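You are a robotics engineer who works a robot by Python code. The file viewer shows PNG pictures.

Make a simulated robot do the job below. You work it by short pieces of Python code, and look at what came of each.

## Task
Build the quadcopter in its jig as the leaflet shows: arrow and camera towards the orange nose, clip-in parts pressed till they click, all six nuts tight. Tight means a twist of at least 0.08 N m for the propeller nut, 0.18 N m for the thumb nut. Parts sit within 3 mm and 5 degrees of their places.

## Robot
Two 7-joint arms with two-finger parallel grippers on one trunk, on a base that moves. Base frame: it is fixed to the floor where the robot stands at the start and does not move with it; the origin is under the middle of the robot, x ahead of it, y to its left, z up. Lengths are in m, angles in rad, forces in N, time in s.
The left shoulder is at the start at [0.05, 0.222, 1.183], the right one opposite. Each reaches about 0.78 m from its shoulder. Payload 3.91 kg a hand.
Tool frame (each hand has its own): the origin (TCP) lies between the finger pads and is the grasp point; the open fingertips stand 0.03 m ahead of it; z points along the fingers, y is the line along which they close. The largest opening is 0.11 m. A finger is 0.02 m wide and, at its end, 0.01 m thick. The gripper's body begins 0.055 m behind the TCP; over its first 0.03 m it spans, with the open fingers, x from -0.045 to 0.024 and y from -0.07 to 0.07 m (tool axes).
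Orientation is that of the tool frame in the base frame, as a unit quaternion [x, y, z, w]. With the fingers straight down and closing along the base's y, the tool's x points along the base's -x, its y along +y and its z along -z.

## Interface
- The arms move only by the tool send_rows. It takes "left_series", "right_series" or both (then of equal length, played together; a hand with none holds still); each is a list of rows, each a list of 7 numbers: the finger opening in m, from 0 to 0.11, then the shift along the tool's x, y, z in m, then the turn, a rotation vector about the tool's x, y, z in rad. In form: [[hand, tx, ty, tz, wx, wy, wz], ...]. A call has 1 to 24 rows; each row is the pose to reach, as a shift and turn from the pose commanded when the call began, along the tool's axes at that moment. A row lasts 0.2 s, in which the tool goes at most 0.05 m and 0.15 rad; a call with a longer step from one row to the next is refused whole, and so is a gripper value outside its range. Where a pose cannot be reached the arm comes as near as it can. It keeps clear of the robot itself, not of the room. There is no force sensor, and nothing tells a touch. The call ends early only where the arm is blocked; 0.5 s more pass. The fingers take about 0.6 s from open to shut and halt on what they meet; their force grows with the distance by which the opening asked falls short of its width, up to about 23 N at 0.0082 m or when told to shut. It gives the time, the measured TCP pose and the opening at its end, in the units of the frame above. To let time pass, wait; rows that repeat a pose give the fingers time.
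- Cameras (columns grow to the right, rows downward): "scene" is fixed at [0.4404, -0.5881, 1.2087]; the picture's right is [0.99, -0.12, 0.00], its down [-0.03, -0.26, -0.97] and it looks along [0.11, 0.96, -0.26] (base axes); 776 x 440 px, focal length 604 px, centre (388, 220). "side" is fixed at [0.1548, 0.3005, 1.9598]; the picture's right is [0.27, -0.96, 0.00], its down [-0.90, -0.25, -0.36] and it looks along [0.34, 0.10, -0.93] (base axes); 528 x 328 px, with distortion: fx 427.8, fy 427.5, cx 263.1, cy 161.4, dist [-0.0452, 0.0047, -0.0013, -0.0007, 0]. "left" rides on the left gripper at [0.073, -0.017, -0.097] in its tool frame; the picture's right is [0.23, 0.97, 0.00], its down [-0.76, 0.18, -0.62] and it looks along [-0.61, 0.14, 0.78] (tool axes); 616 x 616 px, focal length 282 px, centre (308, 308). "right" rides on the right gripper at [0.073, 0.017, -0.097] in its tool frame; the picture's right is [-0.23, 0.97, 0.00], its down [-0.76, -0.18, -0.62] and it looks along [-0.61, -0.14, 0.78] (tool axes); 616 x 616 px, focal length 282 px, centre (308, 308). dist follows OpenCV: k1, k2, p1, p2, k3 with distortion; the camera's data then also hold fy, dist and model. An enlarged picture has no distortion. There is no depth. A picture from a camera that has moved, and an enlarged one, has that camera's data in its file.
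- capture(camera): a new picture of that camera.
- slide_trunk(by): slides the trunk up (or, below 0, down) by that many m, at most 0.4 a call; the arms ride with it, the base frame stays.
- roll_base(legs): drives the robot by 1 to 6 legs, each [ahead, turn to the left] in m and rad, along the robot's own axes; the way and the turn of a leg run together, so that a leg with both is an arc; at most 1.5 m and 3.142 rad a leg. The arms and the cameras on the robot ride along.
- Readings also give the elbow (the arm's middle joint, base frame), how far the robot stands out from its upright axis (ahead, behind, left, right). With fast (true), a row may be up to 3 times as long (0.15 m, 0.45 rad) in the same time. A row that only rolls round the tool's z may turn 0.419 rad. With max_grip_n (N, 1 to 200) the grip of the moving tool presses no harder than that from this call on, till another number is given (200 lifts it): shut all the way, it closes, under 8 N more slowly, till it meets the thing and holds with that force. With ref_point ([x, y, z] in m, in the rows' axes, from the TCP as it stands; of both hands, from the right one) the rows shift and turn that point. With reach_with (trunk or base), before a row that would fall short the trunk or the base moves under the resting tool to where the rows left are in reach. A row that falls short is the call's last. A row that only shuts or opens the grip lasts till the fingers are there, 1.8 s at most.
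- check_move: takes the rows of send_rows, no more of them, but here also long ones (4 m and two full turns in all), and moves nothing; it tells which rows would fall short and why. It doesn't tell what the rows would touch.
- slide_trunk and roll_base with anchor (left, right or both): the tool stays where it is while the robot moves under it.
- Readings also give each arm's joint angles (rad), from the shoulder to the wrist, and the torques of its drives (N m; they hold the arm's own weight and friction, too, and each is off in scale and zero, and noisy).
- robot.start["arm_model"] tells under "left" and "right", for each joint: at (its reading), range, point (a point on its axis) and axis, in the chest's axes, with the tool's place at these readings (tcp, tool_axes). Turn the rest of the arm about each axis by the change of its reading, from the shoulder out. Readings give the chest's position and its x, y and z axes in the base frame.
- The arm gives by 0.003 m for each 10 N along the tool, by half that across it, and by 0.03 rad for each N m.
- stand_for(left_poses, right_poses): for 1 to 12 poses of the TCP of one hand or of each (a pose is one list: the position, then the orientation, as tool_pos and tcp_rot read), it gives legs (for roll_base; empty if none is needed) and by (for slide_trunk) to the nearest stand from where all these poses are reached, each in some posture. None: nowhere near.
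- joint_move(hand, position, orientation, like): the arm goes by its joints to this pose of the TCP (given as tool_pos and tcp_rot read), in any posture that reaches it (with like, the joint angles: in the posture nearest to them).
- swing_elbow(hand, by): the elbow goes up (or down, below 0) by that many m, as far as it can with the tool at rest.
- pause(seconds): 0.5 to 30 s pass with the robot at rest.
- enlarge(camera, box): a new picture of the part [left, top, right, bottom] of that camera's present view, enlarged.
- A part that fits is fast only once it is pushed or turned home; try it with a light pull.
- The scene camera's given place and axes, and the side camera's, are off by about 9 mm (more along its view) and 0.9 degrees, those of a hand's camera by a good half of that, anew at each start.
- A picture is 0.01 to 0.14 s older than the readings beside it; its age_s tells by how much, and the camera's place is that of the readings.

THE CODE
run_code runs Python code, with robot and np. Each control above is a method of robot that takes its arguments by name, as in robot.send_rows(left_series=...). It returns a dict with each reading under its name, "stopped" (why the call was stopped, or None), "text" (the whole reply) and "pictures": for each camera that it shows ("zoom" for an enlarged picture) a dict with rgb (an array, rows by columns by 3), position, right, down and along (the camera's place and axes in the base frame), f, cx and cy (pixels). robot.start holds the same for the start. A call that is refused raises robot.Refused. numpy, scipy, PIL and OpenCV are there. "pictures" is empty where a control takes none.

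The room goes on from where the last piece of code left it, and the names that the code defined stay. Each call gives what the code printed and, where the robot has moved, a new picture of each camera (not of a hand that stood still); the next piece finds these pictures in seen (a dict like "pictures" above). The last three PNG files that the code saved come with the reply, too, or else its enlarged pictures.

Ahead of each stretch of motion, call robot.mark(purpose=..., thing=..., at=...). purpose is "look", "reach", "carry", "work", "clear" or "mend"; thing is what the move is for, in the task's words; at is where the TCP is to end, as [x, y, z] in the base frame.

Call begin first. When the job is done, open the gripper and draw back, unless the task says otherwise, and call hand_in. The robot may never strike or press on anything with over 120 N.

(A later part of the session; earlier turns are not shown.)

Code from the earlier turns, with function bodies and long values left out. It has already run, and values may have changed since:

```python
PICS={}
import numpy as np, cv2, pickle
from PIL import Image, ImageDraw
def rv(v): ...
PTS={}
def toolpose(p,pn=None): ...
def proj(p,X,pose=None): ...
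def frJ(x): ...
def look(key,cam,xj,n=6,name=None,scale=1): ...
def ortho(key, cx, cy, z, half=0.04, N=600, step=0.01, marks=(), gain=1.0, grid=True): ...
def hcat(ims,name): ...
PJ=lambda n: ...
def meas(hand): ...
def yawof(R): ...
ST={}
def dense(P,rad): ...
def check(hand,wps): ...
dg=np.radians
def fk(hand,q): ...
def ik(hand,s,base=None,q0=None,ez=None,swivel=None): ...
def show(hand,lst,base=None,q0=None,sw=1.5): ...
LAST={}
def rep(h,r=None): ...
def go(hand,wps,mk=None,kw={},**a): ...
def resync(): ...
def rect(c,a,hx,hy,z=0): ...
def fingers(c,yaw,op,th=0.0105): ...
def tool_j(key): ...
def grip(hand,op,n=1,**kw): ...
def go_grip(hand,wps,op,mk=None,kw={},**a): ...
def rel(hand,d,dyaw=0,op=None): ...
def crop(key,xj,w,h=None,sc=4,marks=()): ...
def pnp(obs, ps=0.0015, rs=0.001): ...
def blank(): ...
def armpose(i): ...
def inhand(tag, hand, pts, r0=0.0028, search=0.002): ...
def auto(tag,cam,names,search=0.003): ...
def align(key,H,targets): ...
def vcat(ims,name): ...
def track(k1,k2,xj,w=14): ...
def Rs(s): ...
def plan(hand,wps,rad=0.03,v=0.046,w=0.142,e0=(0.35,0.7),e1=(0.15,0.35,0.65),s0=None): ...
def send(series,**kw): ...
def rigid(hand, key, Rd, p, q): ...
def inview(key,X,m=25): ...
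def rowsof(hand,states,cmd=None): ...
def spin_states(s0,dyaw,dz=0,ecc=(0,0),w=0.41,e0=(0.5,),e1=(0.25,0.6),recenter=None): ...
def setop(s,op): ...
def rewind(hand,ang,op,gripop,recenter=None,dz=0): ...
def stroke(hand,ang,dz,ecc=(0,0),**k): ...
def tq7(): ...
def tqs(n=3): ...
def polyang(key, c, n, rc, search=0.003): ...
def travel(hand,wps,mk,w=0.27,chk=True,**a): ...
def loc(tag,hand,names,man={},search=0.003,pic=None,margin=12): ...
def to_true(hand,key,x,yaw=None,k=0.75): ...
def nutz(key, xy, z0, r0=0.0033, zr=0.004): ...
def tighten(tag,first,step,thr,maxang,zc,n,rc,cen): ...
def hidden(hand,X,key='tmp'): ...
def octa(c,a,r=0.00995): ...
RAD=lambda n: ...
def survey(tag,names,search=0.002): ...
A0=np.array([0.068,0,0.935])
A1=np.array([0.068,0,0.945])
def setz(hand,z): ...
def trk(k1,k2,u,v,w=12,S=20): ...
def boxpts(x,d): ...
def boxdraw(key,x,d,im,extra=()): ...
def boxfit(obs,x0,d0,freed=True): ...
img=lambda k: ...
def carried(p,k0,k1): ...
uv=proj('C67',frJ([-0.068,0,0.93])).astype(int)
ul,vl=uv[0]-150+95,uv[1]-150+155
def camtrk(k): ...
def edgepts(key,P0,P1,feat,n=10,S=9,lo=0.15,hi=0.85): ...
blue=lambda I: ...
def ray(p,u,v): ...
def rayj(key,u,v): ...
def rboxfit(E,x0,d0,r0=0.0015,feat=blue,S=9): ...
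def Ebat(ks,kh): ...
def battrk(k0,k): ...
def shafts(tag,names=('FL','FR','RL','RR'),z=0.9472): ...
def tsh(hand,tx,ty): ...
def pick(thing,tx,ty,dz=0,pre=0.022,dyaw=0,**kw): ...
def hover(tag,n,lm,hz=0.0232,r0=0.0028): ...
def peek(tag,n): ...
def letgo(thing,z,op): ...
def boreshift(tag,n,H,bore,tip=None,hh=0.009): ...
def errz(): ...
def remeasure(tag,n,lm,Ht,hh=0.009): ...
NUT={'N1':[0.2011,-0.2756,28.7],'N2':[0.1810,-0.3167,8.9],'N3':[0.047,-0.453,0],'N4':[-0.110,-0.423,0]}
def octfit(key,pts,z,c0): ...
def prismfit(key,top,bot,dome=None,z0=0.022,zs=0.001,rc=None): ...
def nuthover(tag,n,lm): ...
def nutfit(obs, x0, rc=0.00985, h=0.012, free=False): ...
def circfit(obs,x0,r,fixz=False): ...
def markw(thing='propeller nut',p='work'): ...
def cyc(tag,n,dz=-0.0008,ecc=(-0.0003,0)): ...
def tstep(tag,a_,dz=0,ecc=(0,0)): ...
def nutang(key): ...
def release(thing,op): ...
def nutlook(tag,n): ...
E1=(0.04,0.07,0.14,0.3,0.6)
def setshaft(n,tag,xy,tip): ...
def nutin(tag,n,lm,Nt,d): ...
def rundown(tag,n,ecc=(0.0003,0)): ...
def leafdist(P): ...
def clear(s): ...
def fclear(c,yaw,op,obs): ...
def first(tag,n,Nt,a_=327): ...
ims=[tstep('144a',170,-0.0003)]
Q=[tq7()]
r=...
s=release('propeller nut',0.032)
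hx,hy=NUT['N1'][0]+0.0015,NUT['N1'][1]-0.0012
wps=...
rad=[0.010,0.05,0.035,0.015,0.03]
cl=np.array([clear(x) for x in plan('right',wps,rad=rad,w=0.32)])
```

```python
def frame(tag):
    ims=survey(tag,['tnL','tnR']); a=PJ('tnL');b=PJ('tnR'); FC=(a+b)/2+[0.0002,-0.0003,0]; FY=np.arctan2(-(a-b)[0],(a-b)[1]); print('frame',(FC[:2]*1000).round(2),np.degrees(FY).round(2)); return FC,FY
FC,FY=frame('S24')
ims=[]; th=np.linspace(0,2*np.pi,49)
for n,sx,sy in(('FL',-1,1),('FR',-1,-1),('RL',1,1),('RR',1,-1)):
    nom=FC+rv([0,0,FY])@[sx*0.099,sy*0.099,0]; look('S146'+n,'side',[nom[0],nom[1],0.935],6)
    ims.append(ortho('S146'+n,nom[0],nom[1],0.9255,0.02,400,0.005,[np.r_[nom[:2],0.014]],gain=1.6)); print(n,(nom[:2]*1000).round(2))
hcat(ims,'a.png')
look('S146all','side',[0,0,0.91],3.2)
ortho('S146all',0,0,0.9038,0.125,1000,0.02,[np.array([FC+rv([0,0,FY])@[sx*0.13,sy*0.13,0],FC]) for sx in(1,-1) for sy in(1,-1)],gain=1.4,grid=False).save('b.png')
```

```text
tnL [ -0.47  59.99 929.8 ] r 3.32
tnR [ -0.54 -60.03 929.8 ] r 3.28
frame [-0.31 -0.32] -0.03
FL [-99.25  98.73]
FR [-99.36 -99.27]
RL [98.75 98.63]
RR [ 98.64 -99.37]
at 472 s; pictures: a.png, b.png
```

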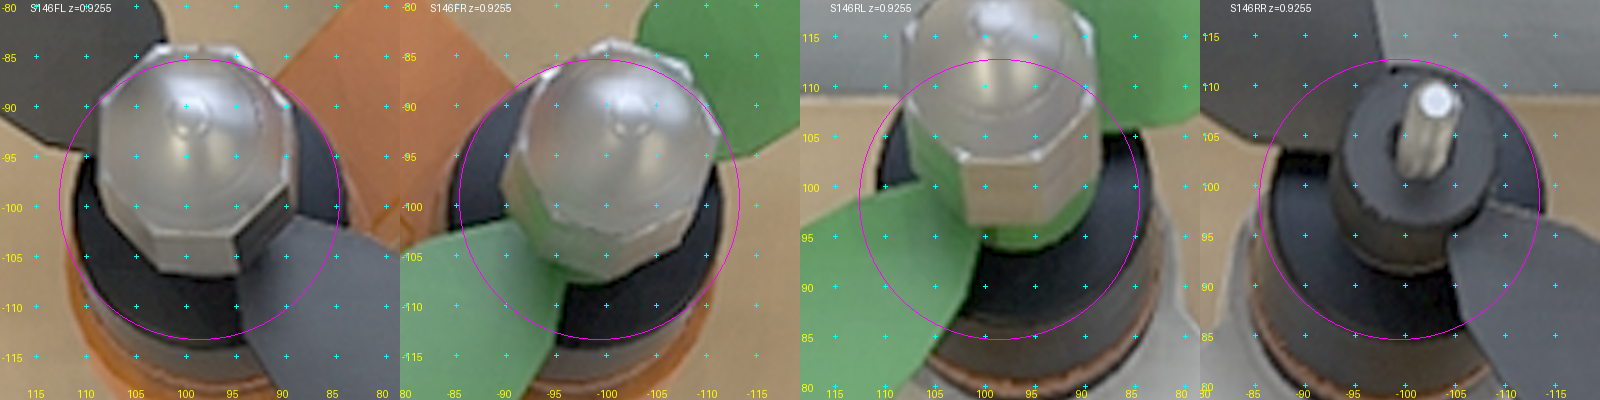

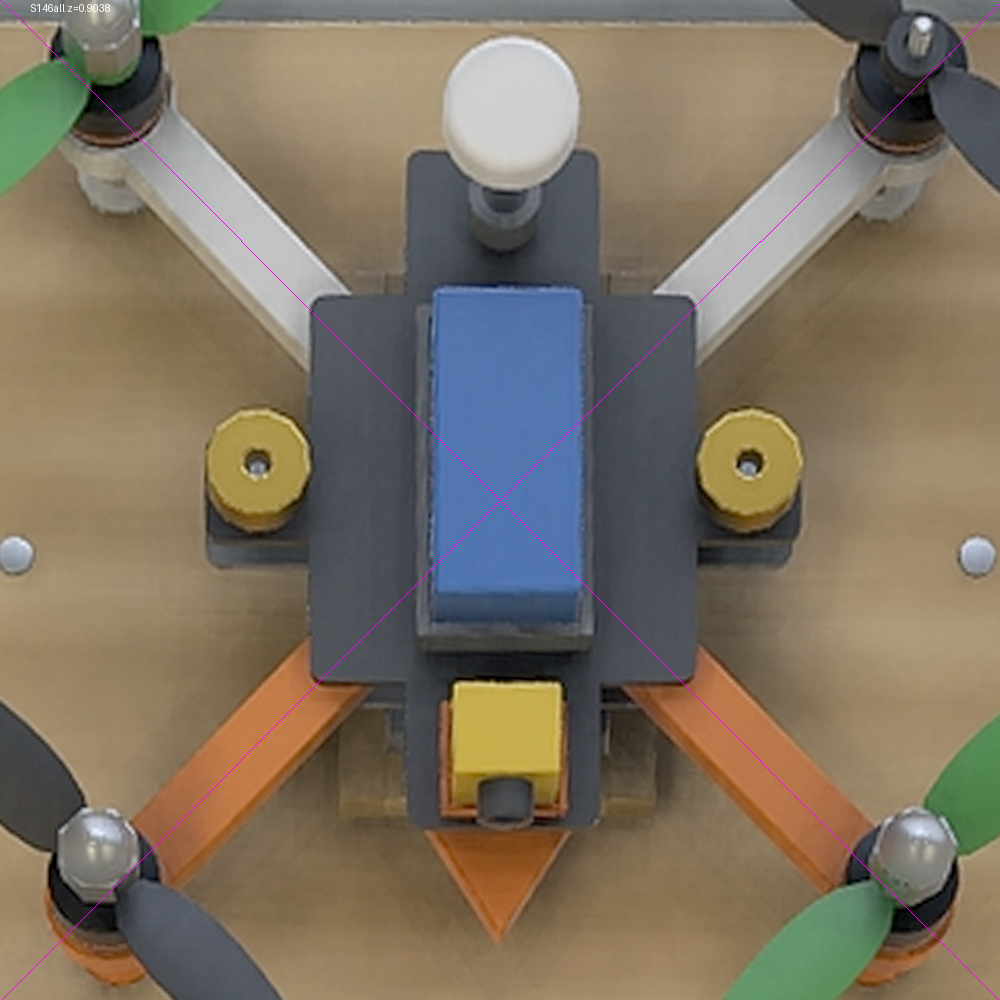

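```python
crop('C145',[NUT['N1'][0],NUT['N1'][1],0.87],300,300,2)
obs=[('R145','b',(234,160)),('R145','b',(319,142)),('R145','t',(229,238)),('R145','t',(318,217)),('R145','t',(397,262)),('C145c','t',(247,312)),('C145c','b',(245,410))]
xn=nutfit(obs,[0.2011,-0.2756,0.858],rc=0.01,h=0.01265)
R,t=toolpose(PICS['R145']); nt=R.T@(frJ(xn[:3])-t)*1000; print('in tool',nt.round(2))
assert np.abs(nt[:2]).max()<3.5
shafts('145',('RR',)); Image.open('a.png').save('c.png')
o=pick('propeller nut',0.7*nt[0],0.7*nt[1],float(np.clip(33.3-nt[2],-1.0,1.5)),pre=0.026)
assert 0.016<o<0.021
s=ST['right']; c_=PJ('mSRR'); tx,ty=c_[0]+0.0010,c_[1]+0.0000
wps=[[s[0],s[1],0.975,dg(-16.3),None],[0.125,-0.145,1.003,dg(25),None],[tx,ty,1.003,dg(38),None],[tx,ty,0.9835,dg(38),None]]
rad=[0.04,0.03,0.01,0.03]
cl=np.min([clear(x) for x in plan('right',wps,rad=rad,w=0.27)],0); print('leaflet clearance',cl); assert cl.min()>15
travel('right',wps,('carry','propeller nut'),rad=rad,e1=E1)
nuthover('147','RR',['scR','scF','tnR'])
```

```text
nut bottom [ 200.7  -276.51  858.3 ] normal 28.9 rc,h [ 9.98 12.68] res 4.5
in tool [ 1.18  0.21 32.98]
right t=473.3 cmd [ 201.8 -276.4  891.8] -16.3 err [ 0.4 -1.1  1.8] [ 3.9 -7.5 -0.3] open 0.0177 q [1.253, 0.852, -1.299, 0.735, -1.73, 1.433, -2.663] tq [11.54, 2.32, 3.41, 0.96, 0.01, 0.13, -0.04]
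leaflet clearance [ 21 100]
right t=476.1 cmd [  99.1 -100.4  983.5] 38.0 err [-2.8 -2.6  1.3] [ 6.9 -4.9  1.1] open 0.0177 q [1.358, 0.906, -1.3, 1.559, -1.703, 1.663, -2.85] tq [11.15, 0.97, 5.54, 0.58, 0.06, -0.02, 0.01]
['scR', 'scF', 'tnR'] pnp [-1.98  2.23  0.54  0.63 -1.05  1.75] res [1.4 0.2 0.9]
tool [  97.63 -100.54  984.98] minus cmd [-1.48 -0.11  1.48] dyaw 0.05 tilt [ 6. -8.]
at 476 s; pictures: scene, right, side, c.png, b.png, a.png
```

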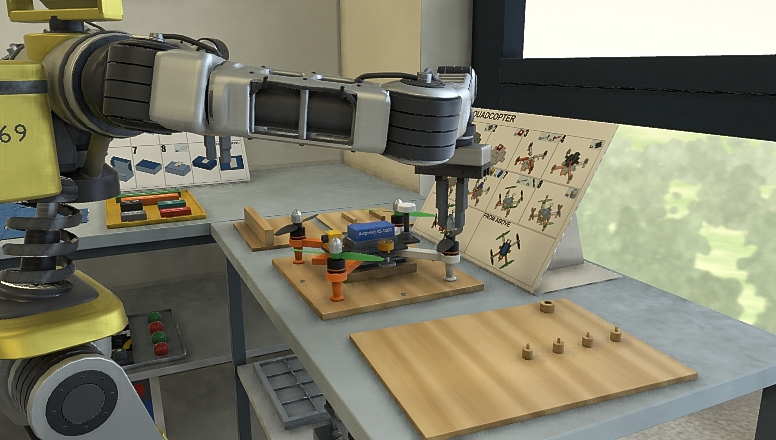

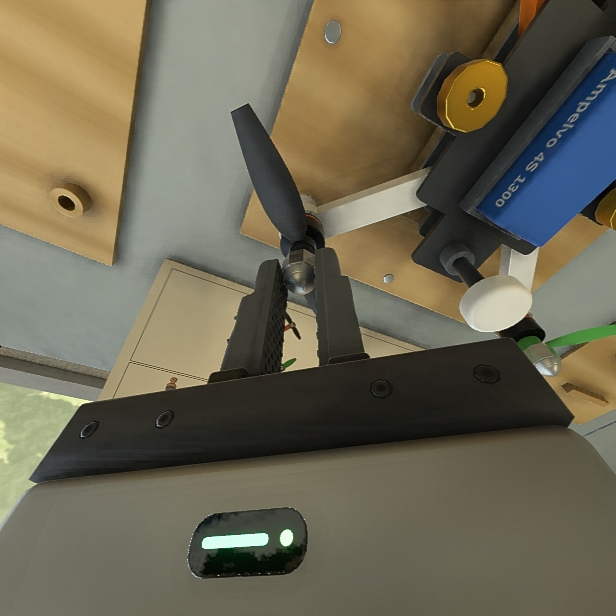

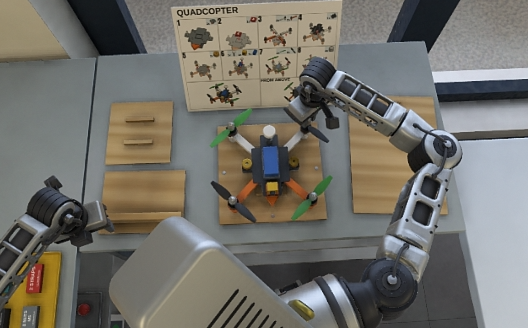

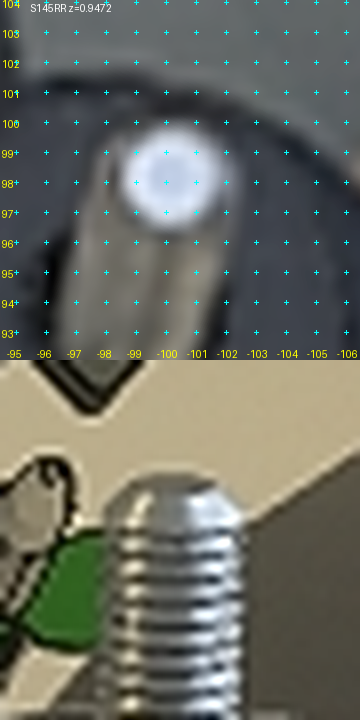

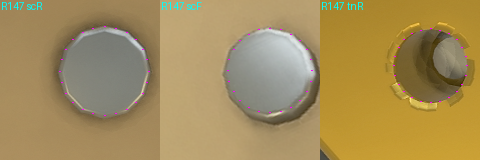

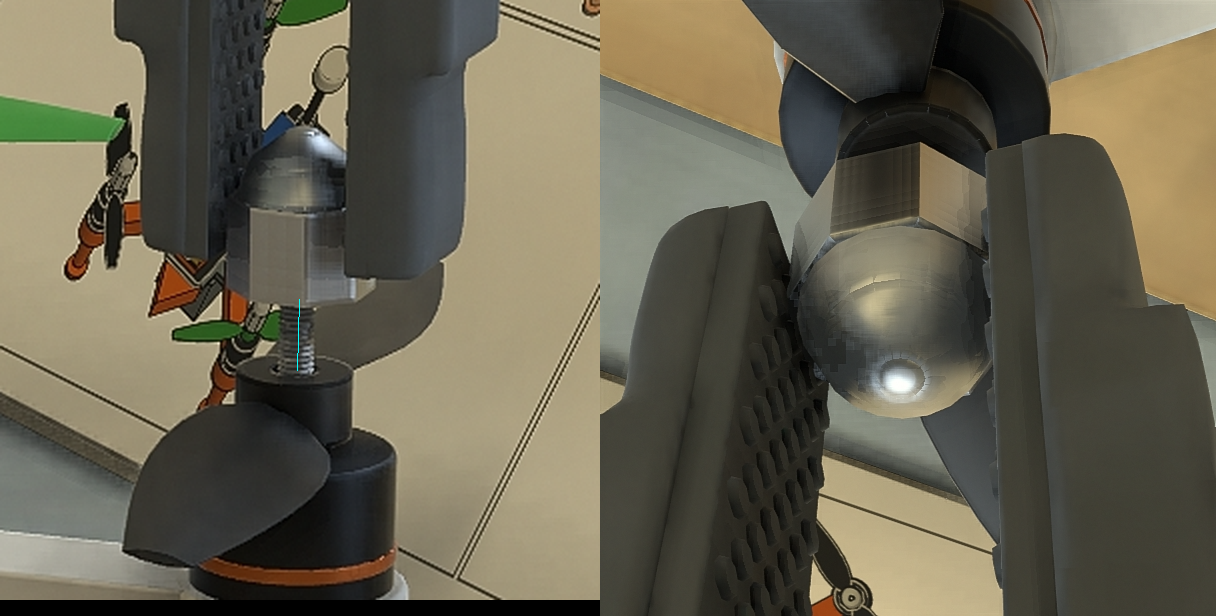

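```python
crop('C147',PJ('mSRR'),300,300,2)
obs=[('R147','b',(237,160)),('R147','b',(320,142)),('R147','t',(231,235)),('R147','t',(319,217)),('C147c','t',(250,210)),('C147c','t',(306,214)),('C147c','b',(248,303)),('C147c','b',(304,307))]
xn=nutfit(obs,[0.098,-0.1005,0.950],rc=0.01,h=0.01265)
R,t=toolpose(PICS['R147']); Nt=R.T@(frJ(xn[:3])-t); print('in tool',(Nt*1000).round(2))
c_=setshaft('RR',('145','147'),(98.25,-100.2),(298.5,300)); print('shift',((c_-xn[:3])*1000).round(2))
hub=circfit([('R147',p_,0,None) for p_ in[(240,150),(256,124),(285,108),(320,104),(360,115),(385,140)]],[0.098,-0.1,0.9378],0.0075,True)
```

```text
nut bottom [  97.91 -100.35  949.36] normal 38.5 rc,h [10.   12.68] res 1.8
in tool [ 0.02 -0.02 35.62]
side [  98.01 -100.13  947.7 ] scene correction [ 0.02 -0.03 -0.05]
shift [ 0.12  0.19 -1.66]
circle [ 97.08 -99.88 937.8 ] [ 0.8  1.2 -0.7 -1.6  0.6  1.4  0. ]
at 476 s; pictures: none, as the robot has not moved
```

```python
PTS['mSRR']=frJ([0.0978,-0.1001,0.9477])
nutin('148','RR',['scR','scF','tnR'],Nt,[-0.15,0.2,-1.66])
```

```text
right t=477.4 cmd [  99.  -100.2  978.3] 38.0 err [-2.2 -0.5 -0.3] [ 4.6 -3.3  1.1] open 0.0177 q [1.347, 0.902, -1.304, 1.555, -1.71, 1.651, -2.85] tq [11.33, 2.19, 6.05, 1.06, 0.0, -0.02, -0.02]
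['scR', 'scF', 'tnR'] pnp [-0.67  1.09  0.79  0.93 -2.09  0.57] res [2.3 1.1 1.5]
tool [ 98.01 -99.6  979.07] minus cmd [-0.95  0.63  0.73] dyaw 0.01 tilt [ 5.9 -6.7]
nut bottom [ 98.25 -99.42 943.46]
right t=478.3 cmd [  99.  -100.2  974.3] 38.0 err [-0.4 -2.2  1.3] [ 6.6 -3.   1.1] open 0.0177 q [1.342, 0.902, -1.306, 1.552, -1.71, 1.646, -2.854] tq [10.8, 1.45, 5.24, 0.47, -0.44, -0.09, 0.02]
['scR', 'scF', 'tnR'] pnp [-0.56  1.88  0.53  0.44 -2.81  1.44] res [5.8 1.  1.4]
tool [ 97.92 -99.93 976.93] minus cmd [-1.04  0.31  2.65] dyaw 0.09 tilt [ 6.2 -5.6]
nut bottom [ 98.12 -99.73 941.32]
 a turn about the tool's z of: [5.934, -0.175
at 478 s; pictures: scene, right, side, b.png, a.png
```

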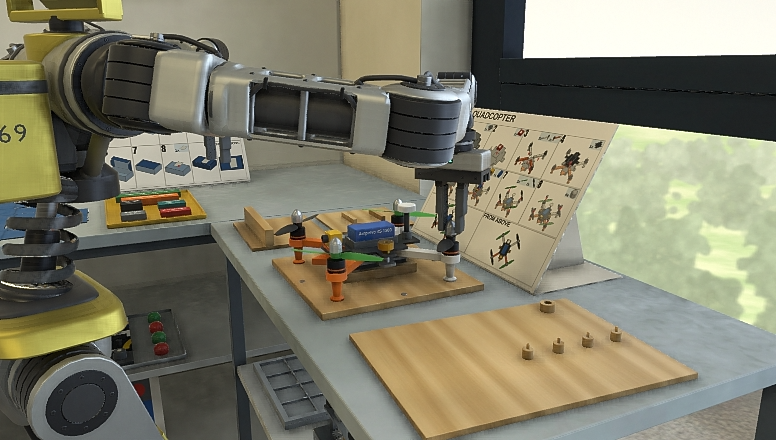

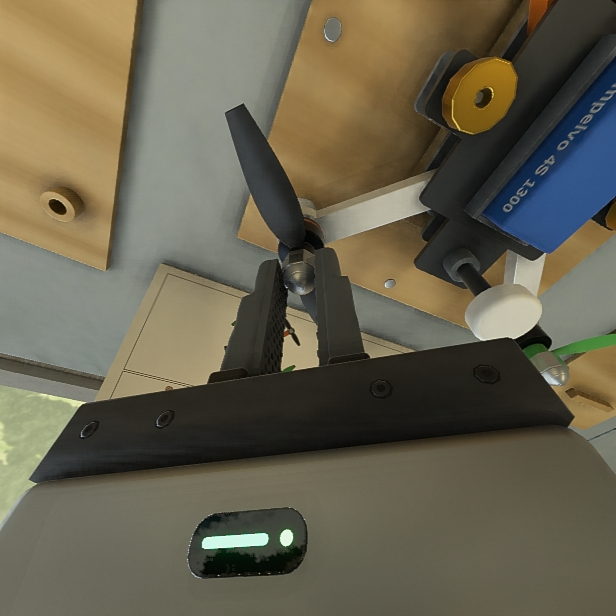

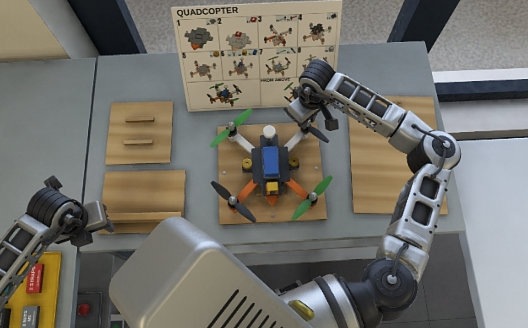

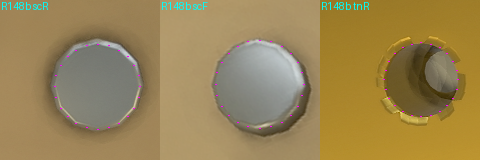

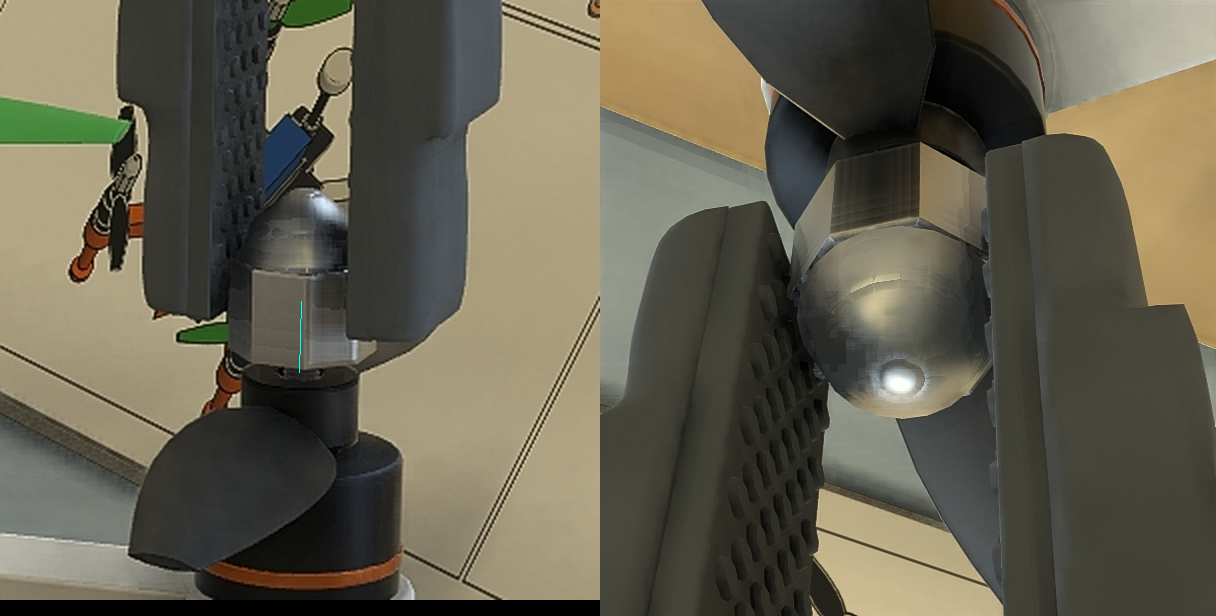

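```python
first('149','RR',Nt)
hcat([crop(k,PJ('mSRR'),130,200,3) for k in('C148b','C149e','C149')]+[img('R149')],'a.png')
```

```text
right t=481.9 cmd [  98.9 -100.2  973.6] -289.0 err [-1.7 -1.6  2. ] [ 0.9 -1.8  3.1] open 0.0177 q [1.157, 0.852, -1.033, 1.553, -1.854, 1.773, 2.827] tq [10.94, 2.71, 5.35, 1.78, 0.01, 0.15, -0.05]
right t=486.5 cmd [  99.  -100.3  973.4] 26.0 err [-1.1 -1.4  0.1] [ 4.2 -3.8 -2.5] open 0.0184 q [1.356, 0.906, -1.328, 1.555, -1.705, 1.635, -2.639] tq [11.17, 1.21, 6.0, 0.7, -0.06, 0.11, 0.01]
at 486 s; pictures: scene, right, side, a.png
```

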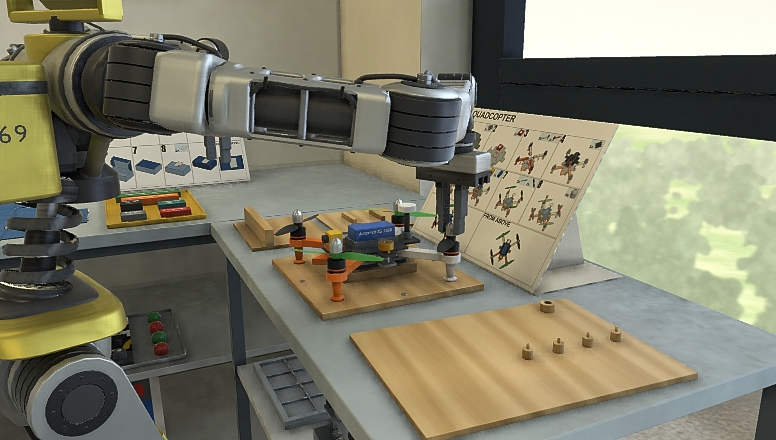

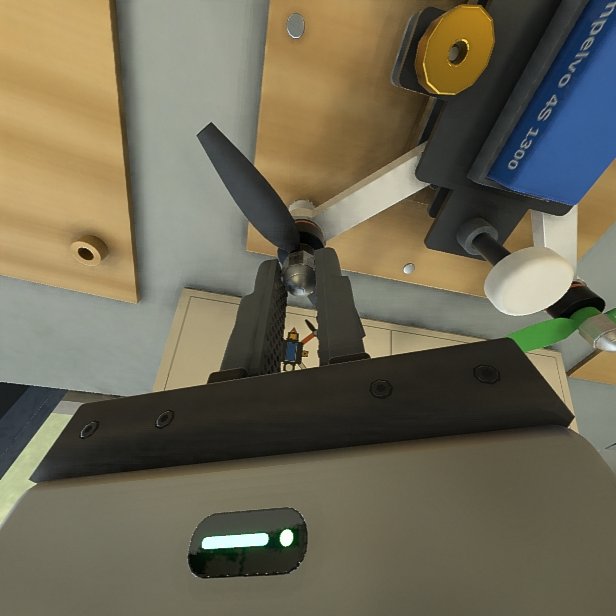

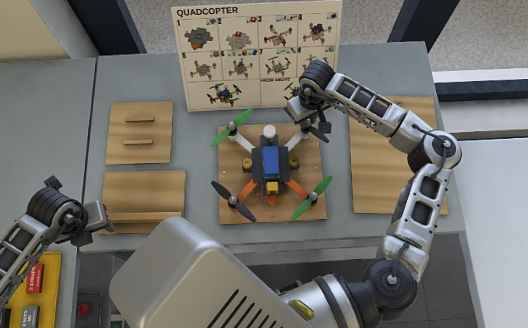

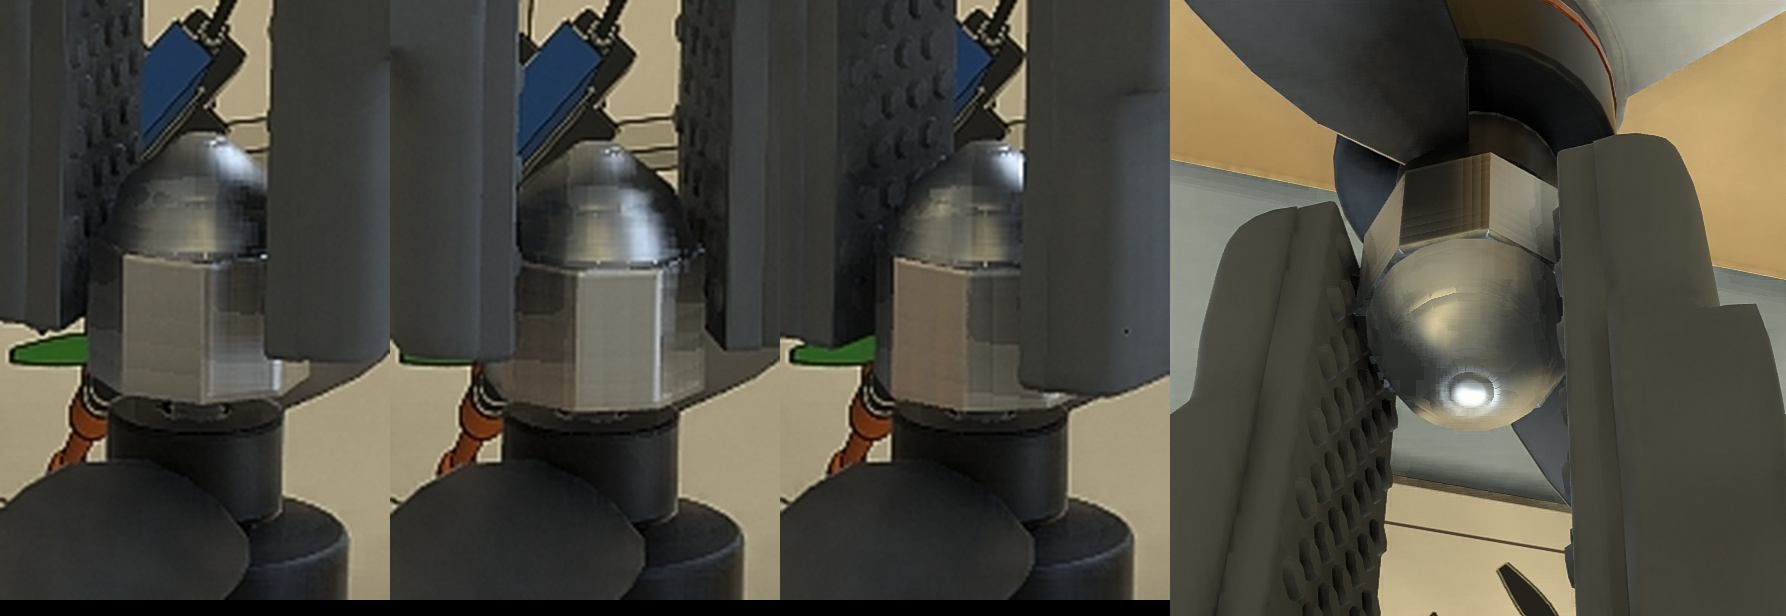

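```python
rundown('150','RR',ecc=(0,0))
```

```text
right t=490.0 cmd [  99.  -100.3  972.6] -289.0 err [-0.2 -0.7  1. ] [ 3.6 -2.7 -1.1] open 0.0184 q [1.164, 0.855, -1.045, 1.553, -1.843, 1.763, 2.831] tq [11.18, 2.9, 5.63, 2.02, 0.11, -0.09, 0.03]
right t=494.3 cmd [  99.  -100.3  972.7] 26.0 err [-0.3 -0.7  0.9] [ 2.1 -1.9  1.2] open 0.0179 q [1.328, 0.899, -1.3, 1.552, -1.723, 1.644, -2.642] tq [11.88, 1.33, 5.4, 0.92, 0.06, 0.06, -0.01]
150a end torque 0.03 opening 0.0184
right t=497.9 cmd [  99.  -100.3  971.9] -289.0 err [-1.4 -0.2 -0.3] [-3.6 -6.2 -5.4] open 0.0182 q [1.189, 0.859, -1.082, 1.555, -1.831, 1.752, 2.845] tq [10.9, 1.35, 5.83, 3.06, 0.51, -0.1, 0.07]
right t=502.2 cmd [  99.  -100.3  972. ] 26.0 err [-1.3 -0.7 -0.4] [ 6.2 -3.6 -0.7] open 0.0179 q [1.36, 0.904, -1.333, 1.553, -1.703, 1.632, -2.641] tq [11.75, 1.39, 5.79, 0.48, -0.06, 0.08, 0.03]
150b end torque 0.07 opening 0.0182
right t=505.8 cmd [  99.  -100.3  971.2] -289.0 err [-2.3 -0.1  0.3] [ 0.9 -1.8 -1.1] open 0.018 q [1.176, 0.859, -1.063, 1.553, -1.836, 1.758, 2.834] tq [10.87, 2.87, 5.74, 1.23, -0.27, -0.15, 0.03]
end torque 0.03 0.018
right t=509.3 cmd [  99.  -100.3  971.3] -64.0 err [-2.1 -1.4  0.9] [ 1.5 -1.3  4.7] open 0.0181 q [1.3, 0.894, -1.257, 1.553, -1.742, 1.667, -1.077] tq [11.37, 1.87, 5.78, 1.52, 0.24, 0.02, 0.04]
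at 509 s; pictures: scene, right, side, a.png
```

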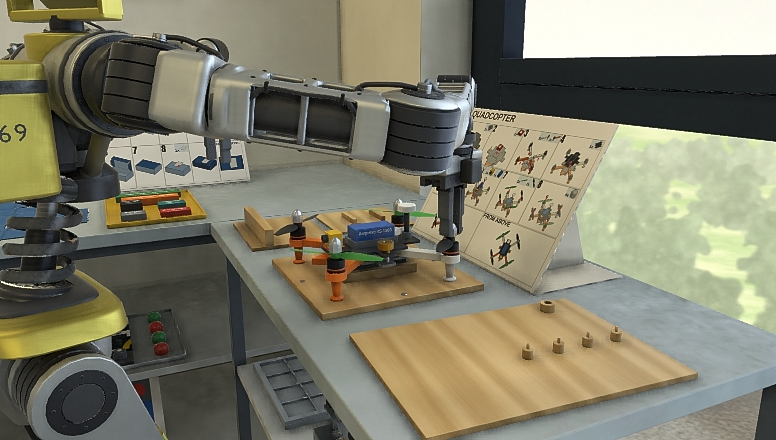

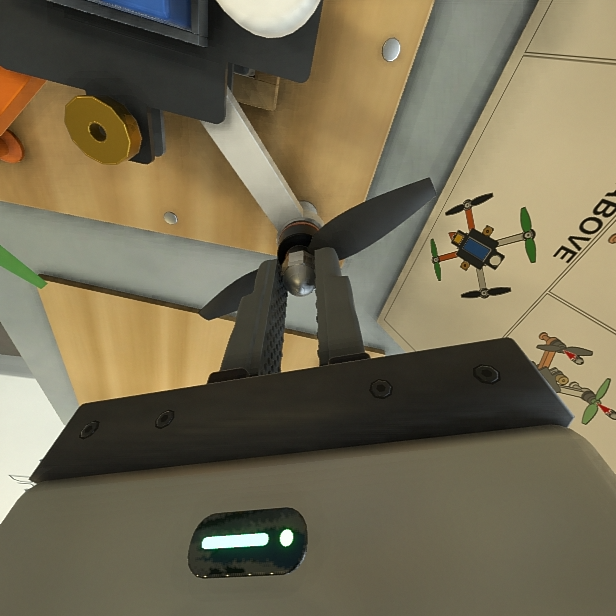

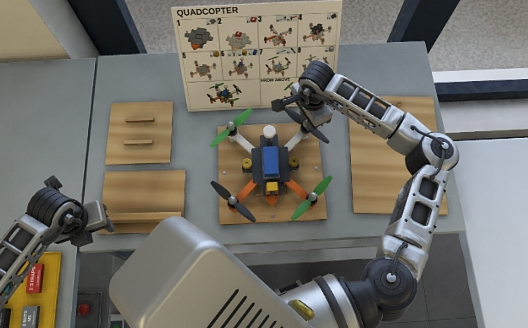

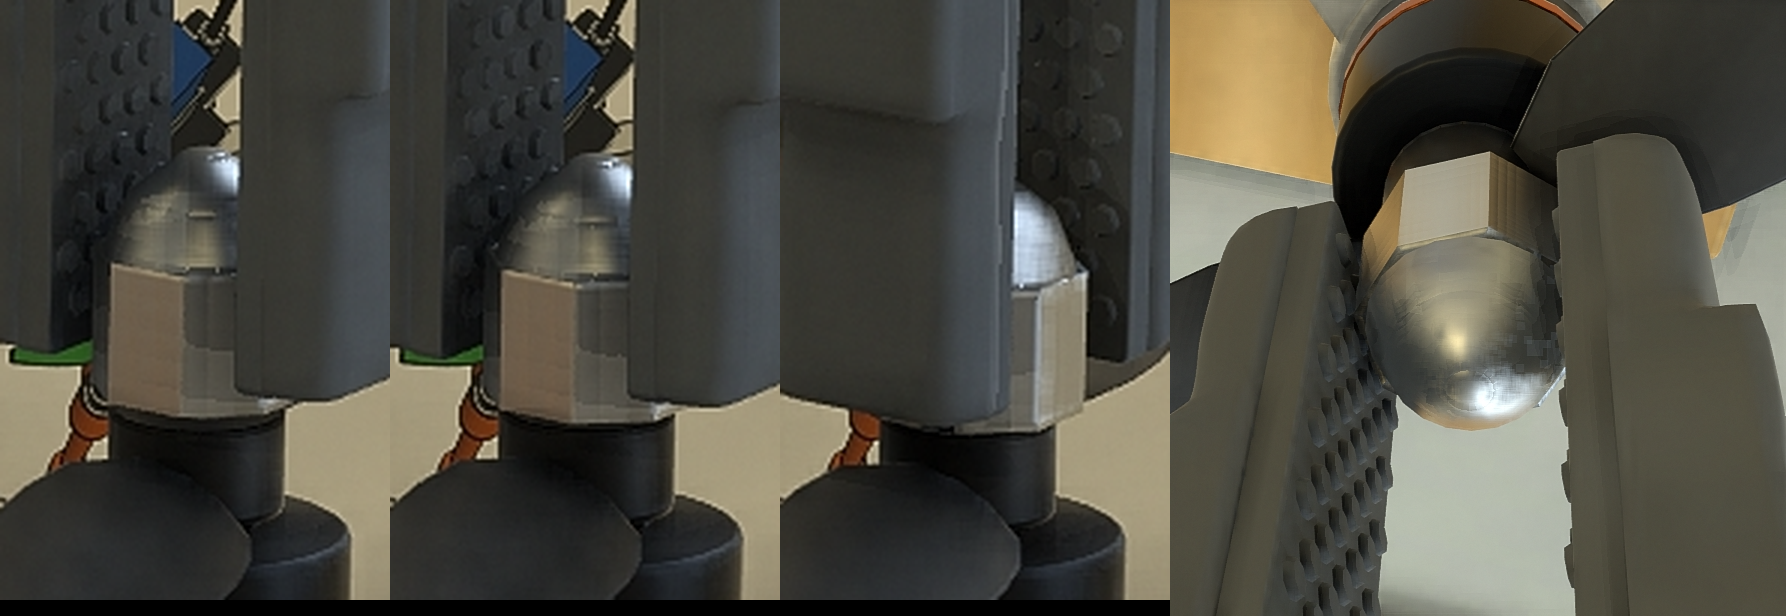

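```python
ims=[tstep('151a',172,-0.0003)]
ims.append(tstep('151b',16))
if LAST['r']['right_opening']<0.0186: ims.append(tstep('151c',20))
hcat(ims,'a.png')
```

```text
right t=511.6 cmd [  99.  -100.3  971. ] -236.0 err [-1.9 -1.7  0.8] [ 2.  -4.   8.1] open 0.0185 q [1.196, 0.869, -1.107, 1.555, -1.819, 1.73, 1.906] tq [11.57, 2.65, 5.85, 2.33, -0.06, -0.21, 0.22]
151a torque 0.22 opening 0.0185
right t=512.4 cmd [  99.  -100.3  971. ] -252.0 err [-2.8 -0.7  0. ] [ 2.8 -5.7  3.7] open 0.0191 q [1.18, 0.869, -1.086, 1.562, -1.827, 1.735, 2.19] tq [11.45, 2.31, 5.44, 1.75, -0.02, -0.15, 0.12]
151b torque 0.12 opening 0.0191
at 512 s; pictures: scene, right, side, a.png
```

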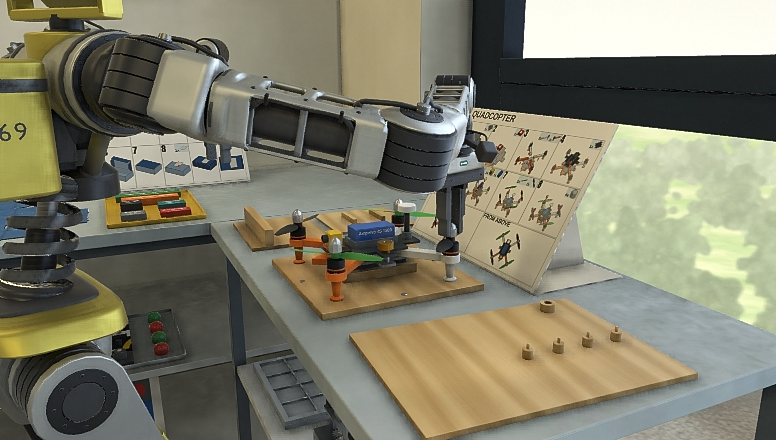

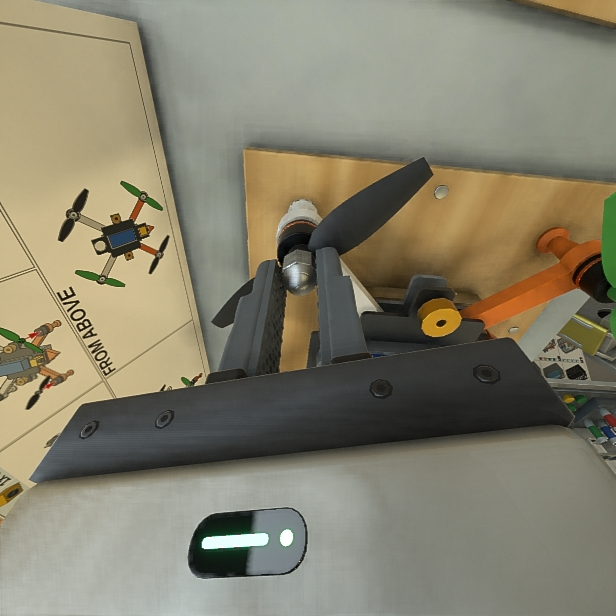

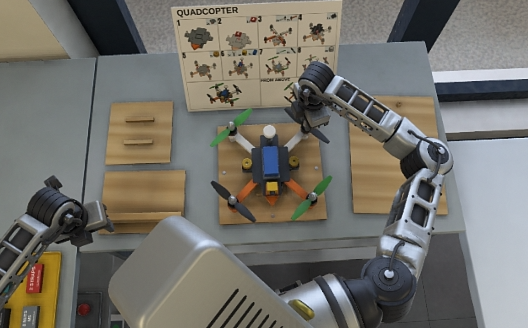

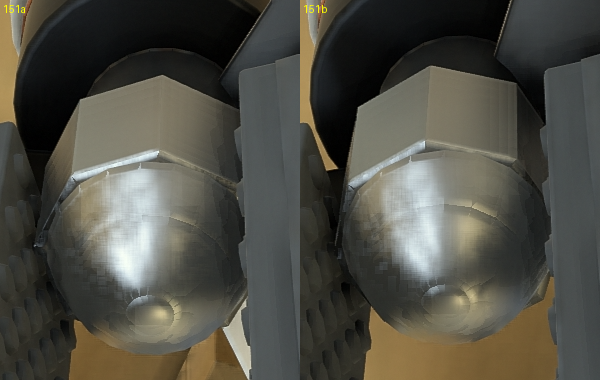

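```python
s=release('propeller nut',0.034)
wps=[[s[0],s[1],1.03,None,0.034],[0.03,-0.33,1.07,dg(-215),0.06]]
cl=np.min([clear(x) for x in plan('right',wps,rad=[0.02,0.03],w=0.27)],0); print(cl); assert cl.min()>25
travel('right',wps,('clear','quadcopter'),rad=[0.02,0.03])
look('Fin1','scene',[0,0,0.915],3.2); look('Fin2','side',[0,0,0.92],2.3)
img('Fin1').resize((1552,880),Image.LANCZOS).save('a.png')
ortho('Fin2',0,0,0.933,0.17,1000,0.02,gain=1.3,grid=False).save('b.png')
```

```text
right t=513.0 cmd [  99.  -100.3  971. ] -252.0 err [-3.  -1.6  0.8] [ 2.8 -5.7  3.7] open 0.034 q [1.182, 0.869, -1.086, 1.562, -1.827, 1.738, 2.19] tq [11.13, 2.44, 5.6, 1.84, -0.04, -0.06, 0.0]
[108 148]
right t=515.6 cmd [  30. -330. 1070.] -215.0 err [-0.8 -0.5 -0. ] [ 6.2 -5.4  1.1] open 0.0601 q [1.173, 1.557, -0.925, 1.749, -1.531, 1.808, 1.133] tq [5.2, 4.71, 5.72, 0.22, 0.08, -0.12, 0.06]
at 516 s; pictures: scene, right, side, a.png, b.png
```

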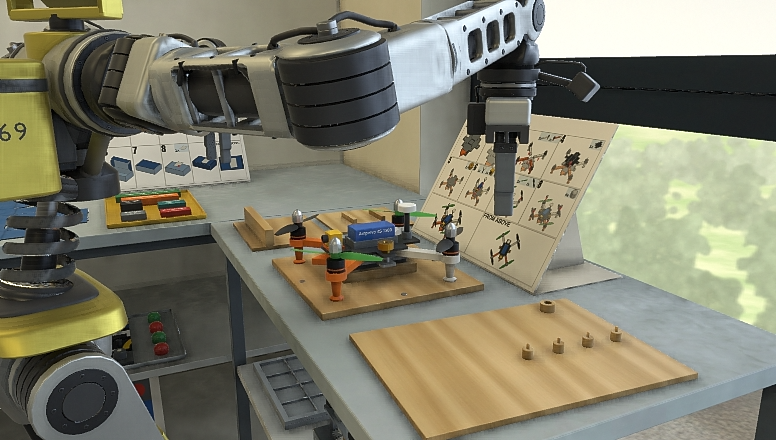

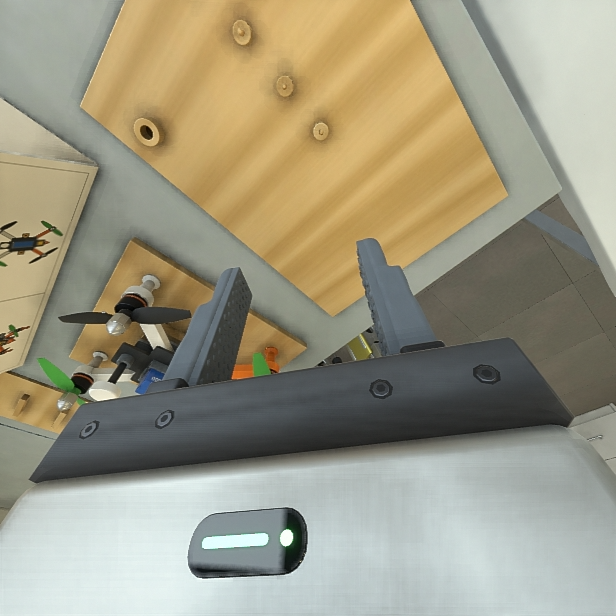

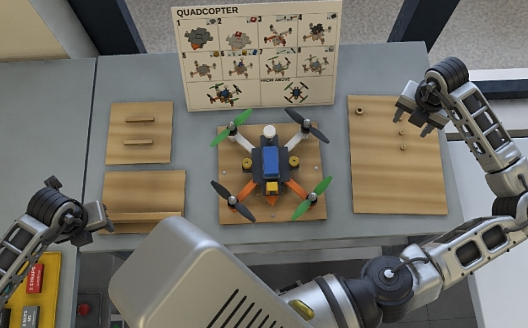

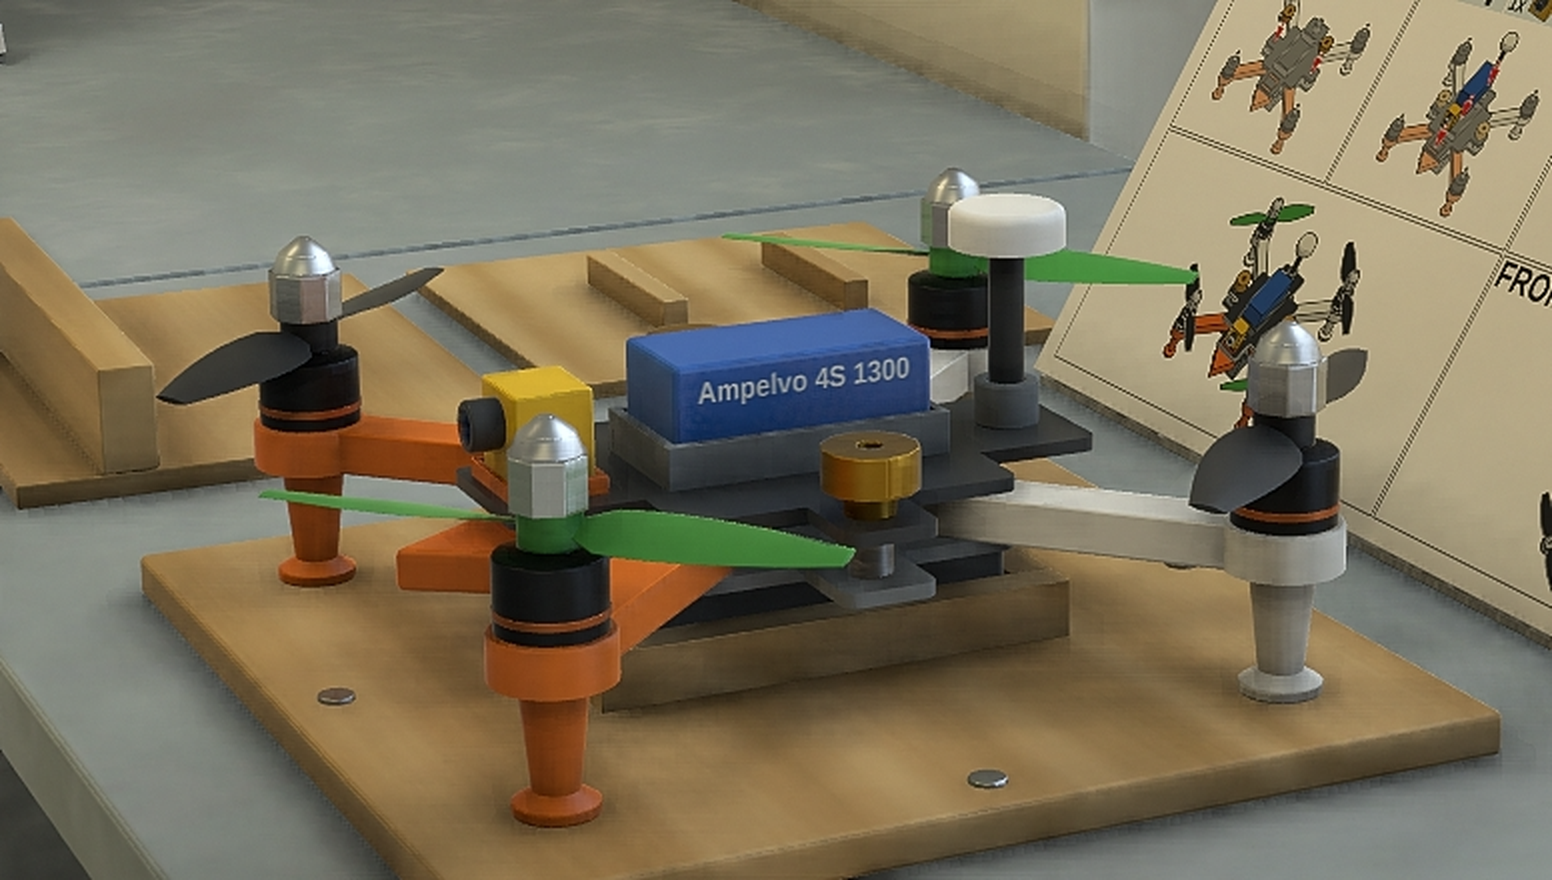

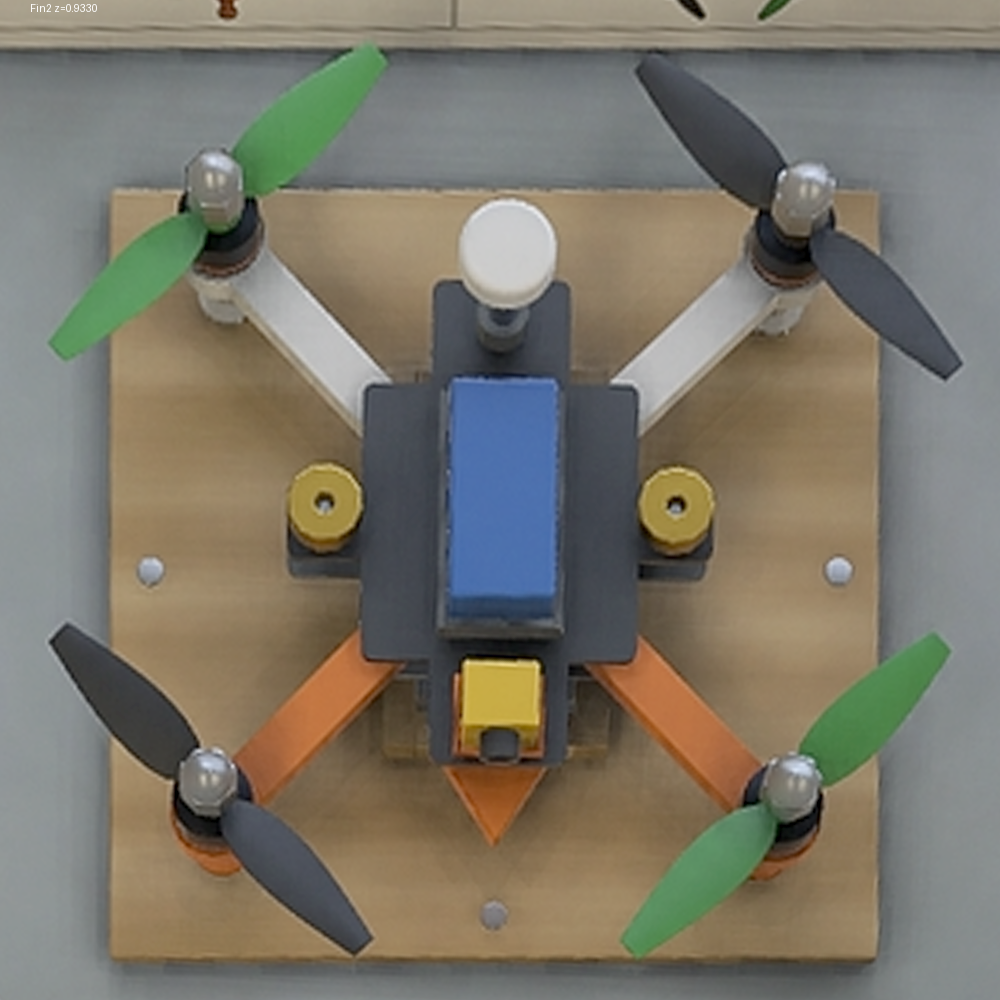

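```python
FC,FY=frame('S25')
ims=[];im2=[]
for n,sx,sy in(('FL',-1,1),('FR',-1,-1),('RL',1,1),('RR',1,-1)):
    nom=FC+rv([0,0,FY])@[sx*0.099,sy*0.099,0]; look('S152'+n,'side',[nom[0],nom[1],0.935],6)
    ims.append(ortho('S152'+n,nom[0],nom[1],0.9255,0.02,380,0.005,[np.r_[nom[:2],0.014]],gain=1.6))
    look('C152'+n,'scene',[nom[0],nom[1],0.94],6); im2.append(crop('C152'+n,[nom[0],nom[1],0.94],190,190,2,[np.array([[nom[0],nom[1],z] for z in(0.915,0.9597)])]))
o=Image.new('RGB',(1520,760))
for i in range(4): o.paste(ims[i],(380*i,0)); o.paste(im2[i],(380*i,380))
o.save('a.png')
look('C152b','scene',[0,0,0.935],6); battrk('C93','C152b')
look('C152c','scene',[-0.068,0,0.93],6); print('lens',trk('C80','C152c',ul-8,vl-8,14,12),'camera top',trk('C80','C152c',uv[0]-150+106,uv[1]-150+116,8,10),'seat',trk('C80','C152c',uv[0]-150+94,uv[1]-150+194,7,8))
look('C152a','scene',A0,6); ua=proj('ap9',frJ(A1)).round().astype(int); print('antenna head',trk('ap9','C152a',ua[0]+50,ua[1]-52,12,12),'socket',trk('ap9','C152a',ua[0]+4,ua[1]+84,22,12))
hcat([crop('C152c',[-0.068,0,0.93],250,250,2),crop('C152b',[0,0,0.935],400,250,2),crop('C152a',A1,150,250,2)],'b.png')
```

```text
tnL [  0.34  59.81 929.8 ] r 3.32
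tnR [ -0.71 -60.19 929.8 ] r 3.28
frame [ 0.01 -0.49] -0.5
C152b text (np.float64(0.25), np.float64(0.25), 0.94) text2 (np.float64(0.5), np.float64(0.0), 0.95) bay (np.float64(0.25), np.float64(0.25), 0.97) nut (np.float64(0.0), np.float64(0.0), 0.97)
lens (np.float64(-0.5), np.float64(1.25), 0.98) camera top (np.float64(-0.75), np.float64(1.5), 0.62) seat (np.float64(-0.5), np.float64(1.25), 0.83)
antenna head (np.float64(-0.75), np.float64(-1.0), 0.86) socket (np.float64(-0.75), np.float64(-1.0), 0.96)
at 516 s; pictures: a.png, b.png
```

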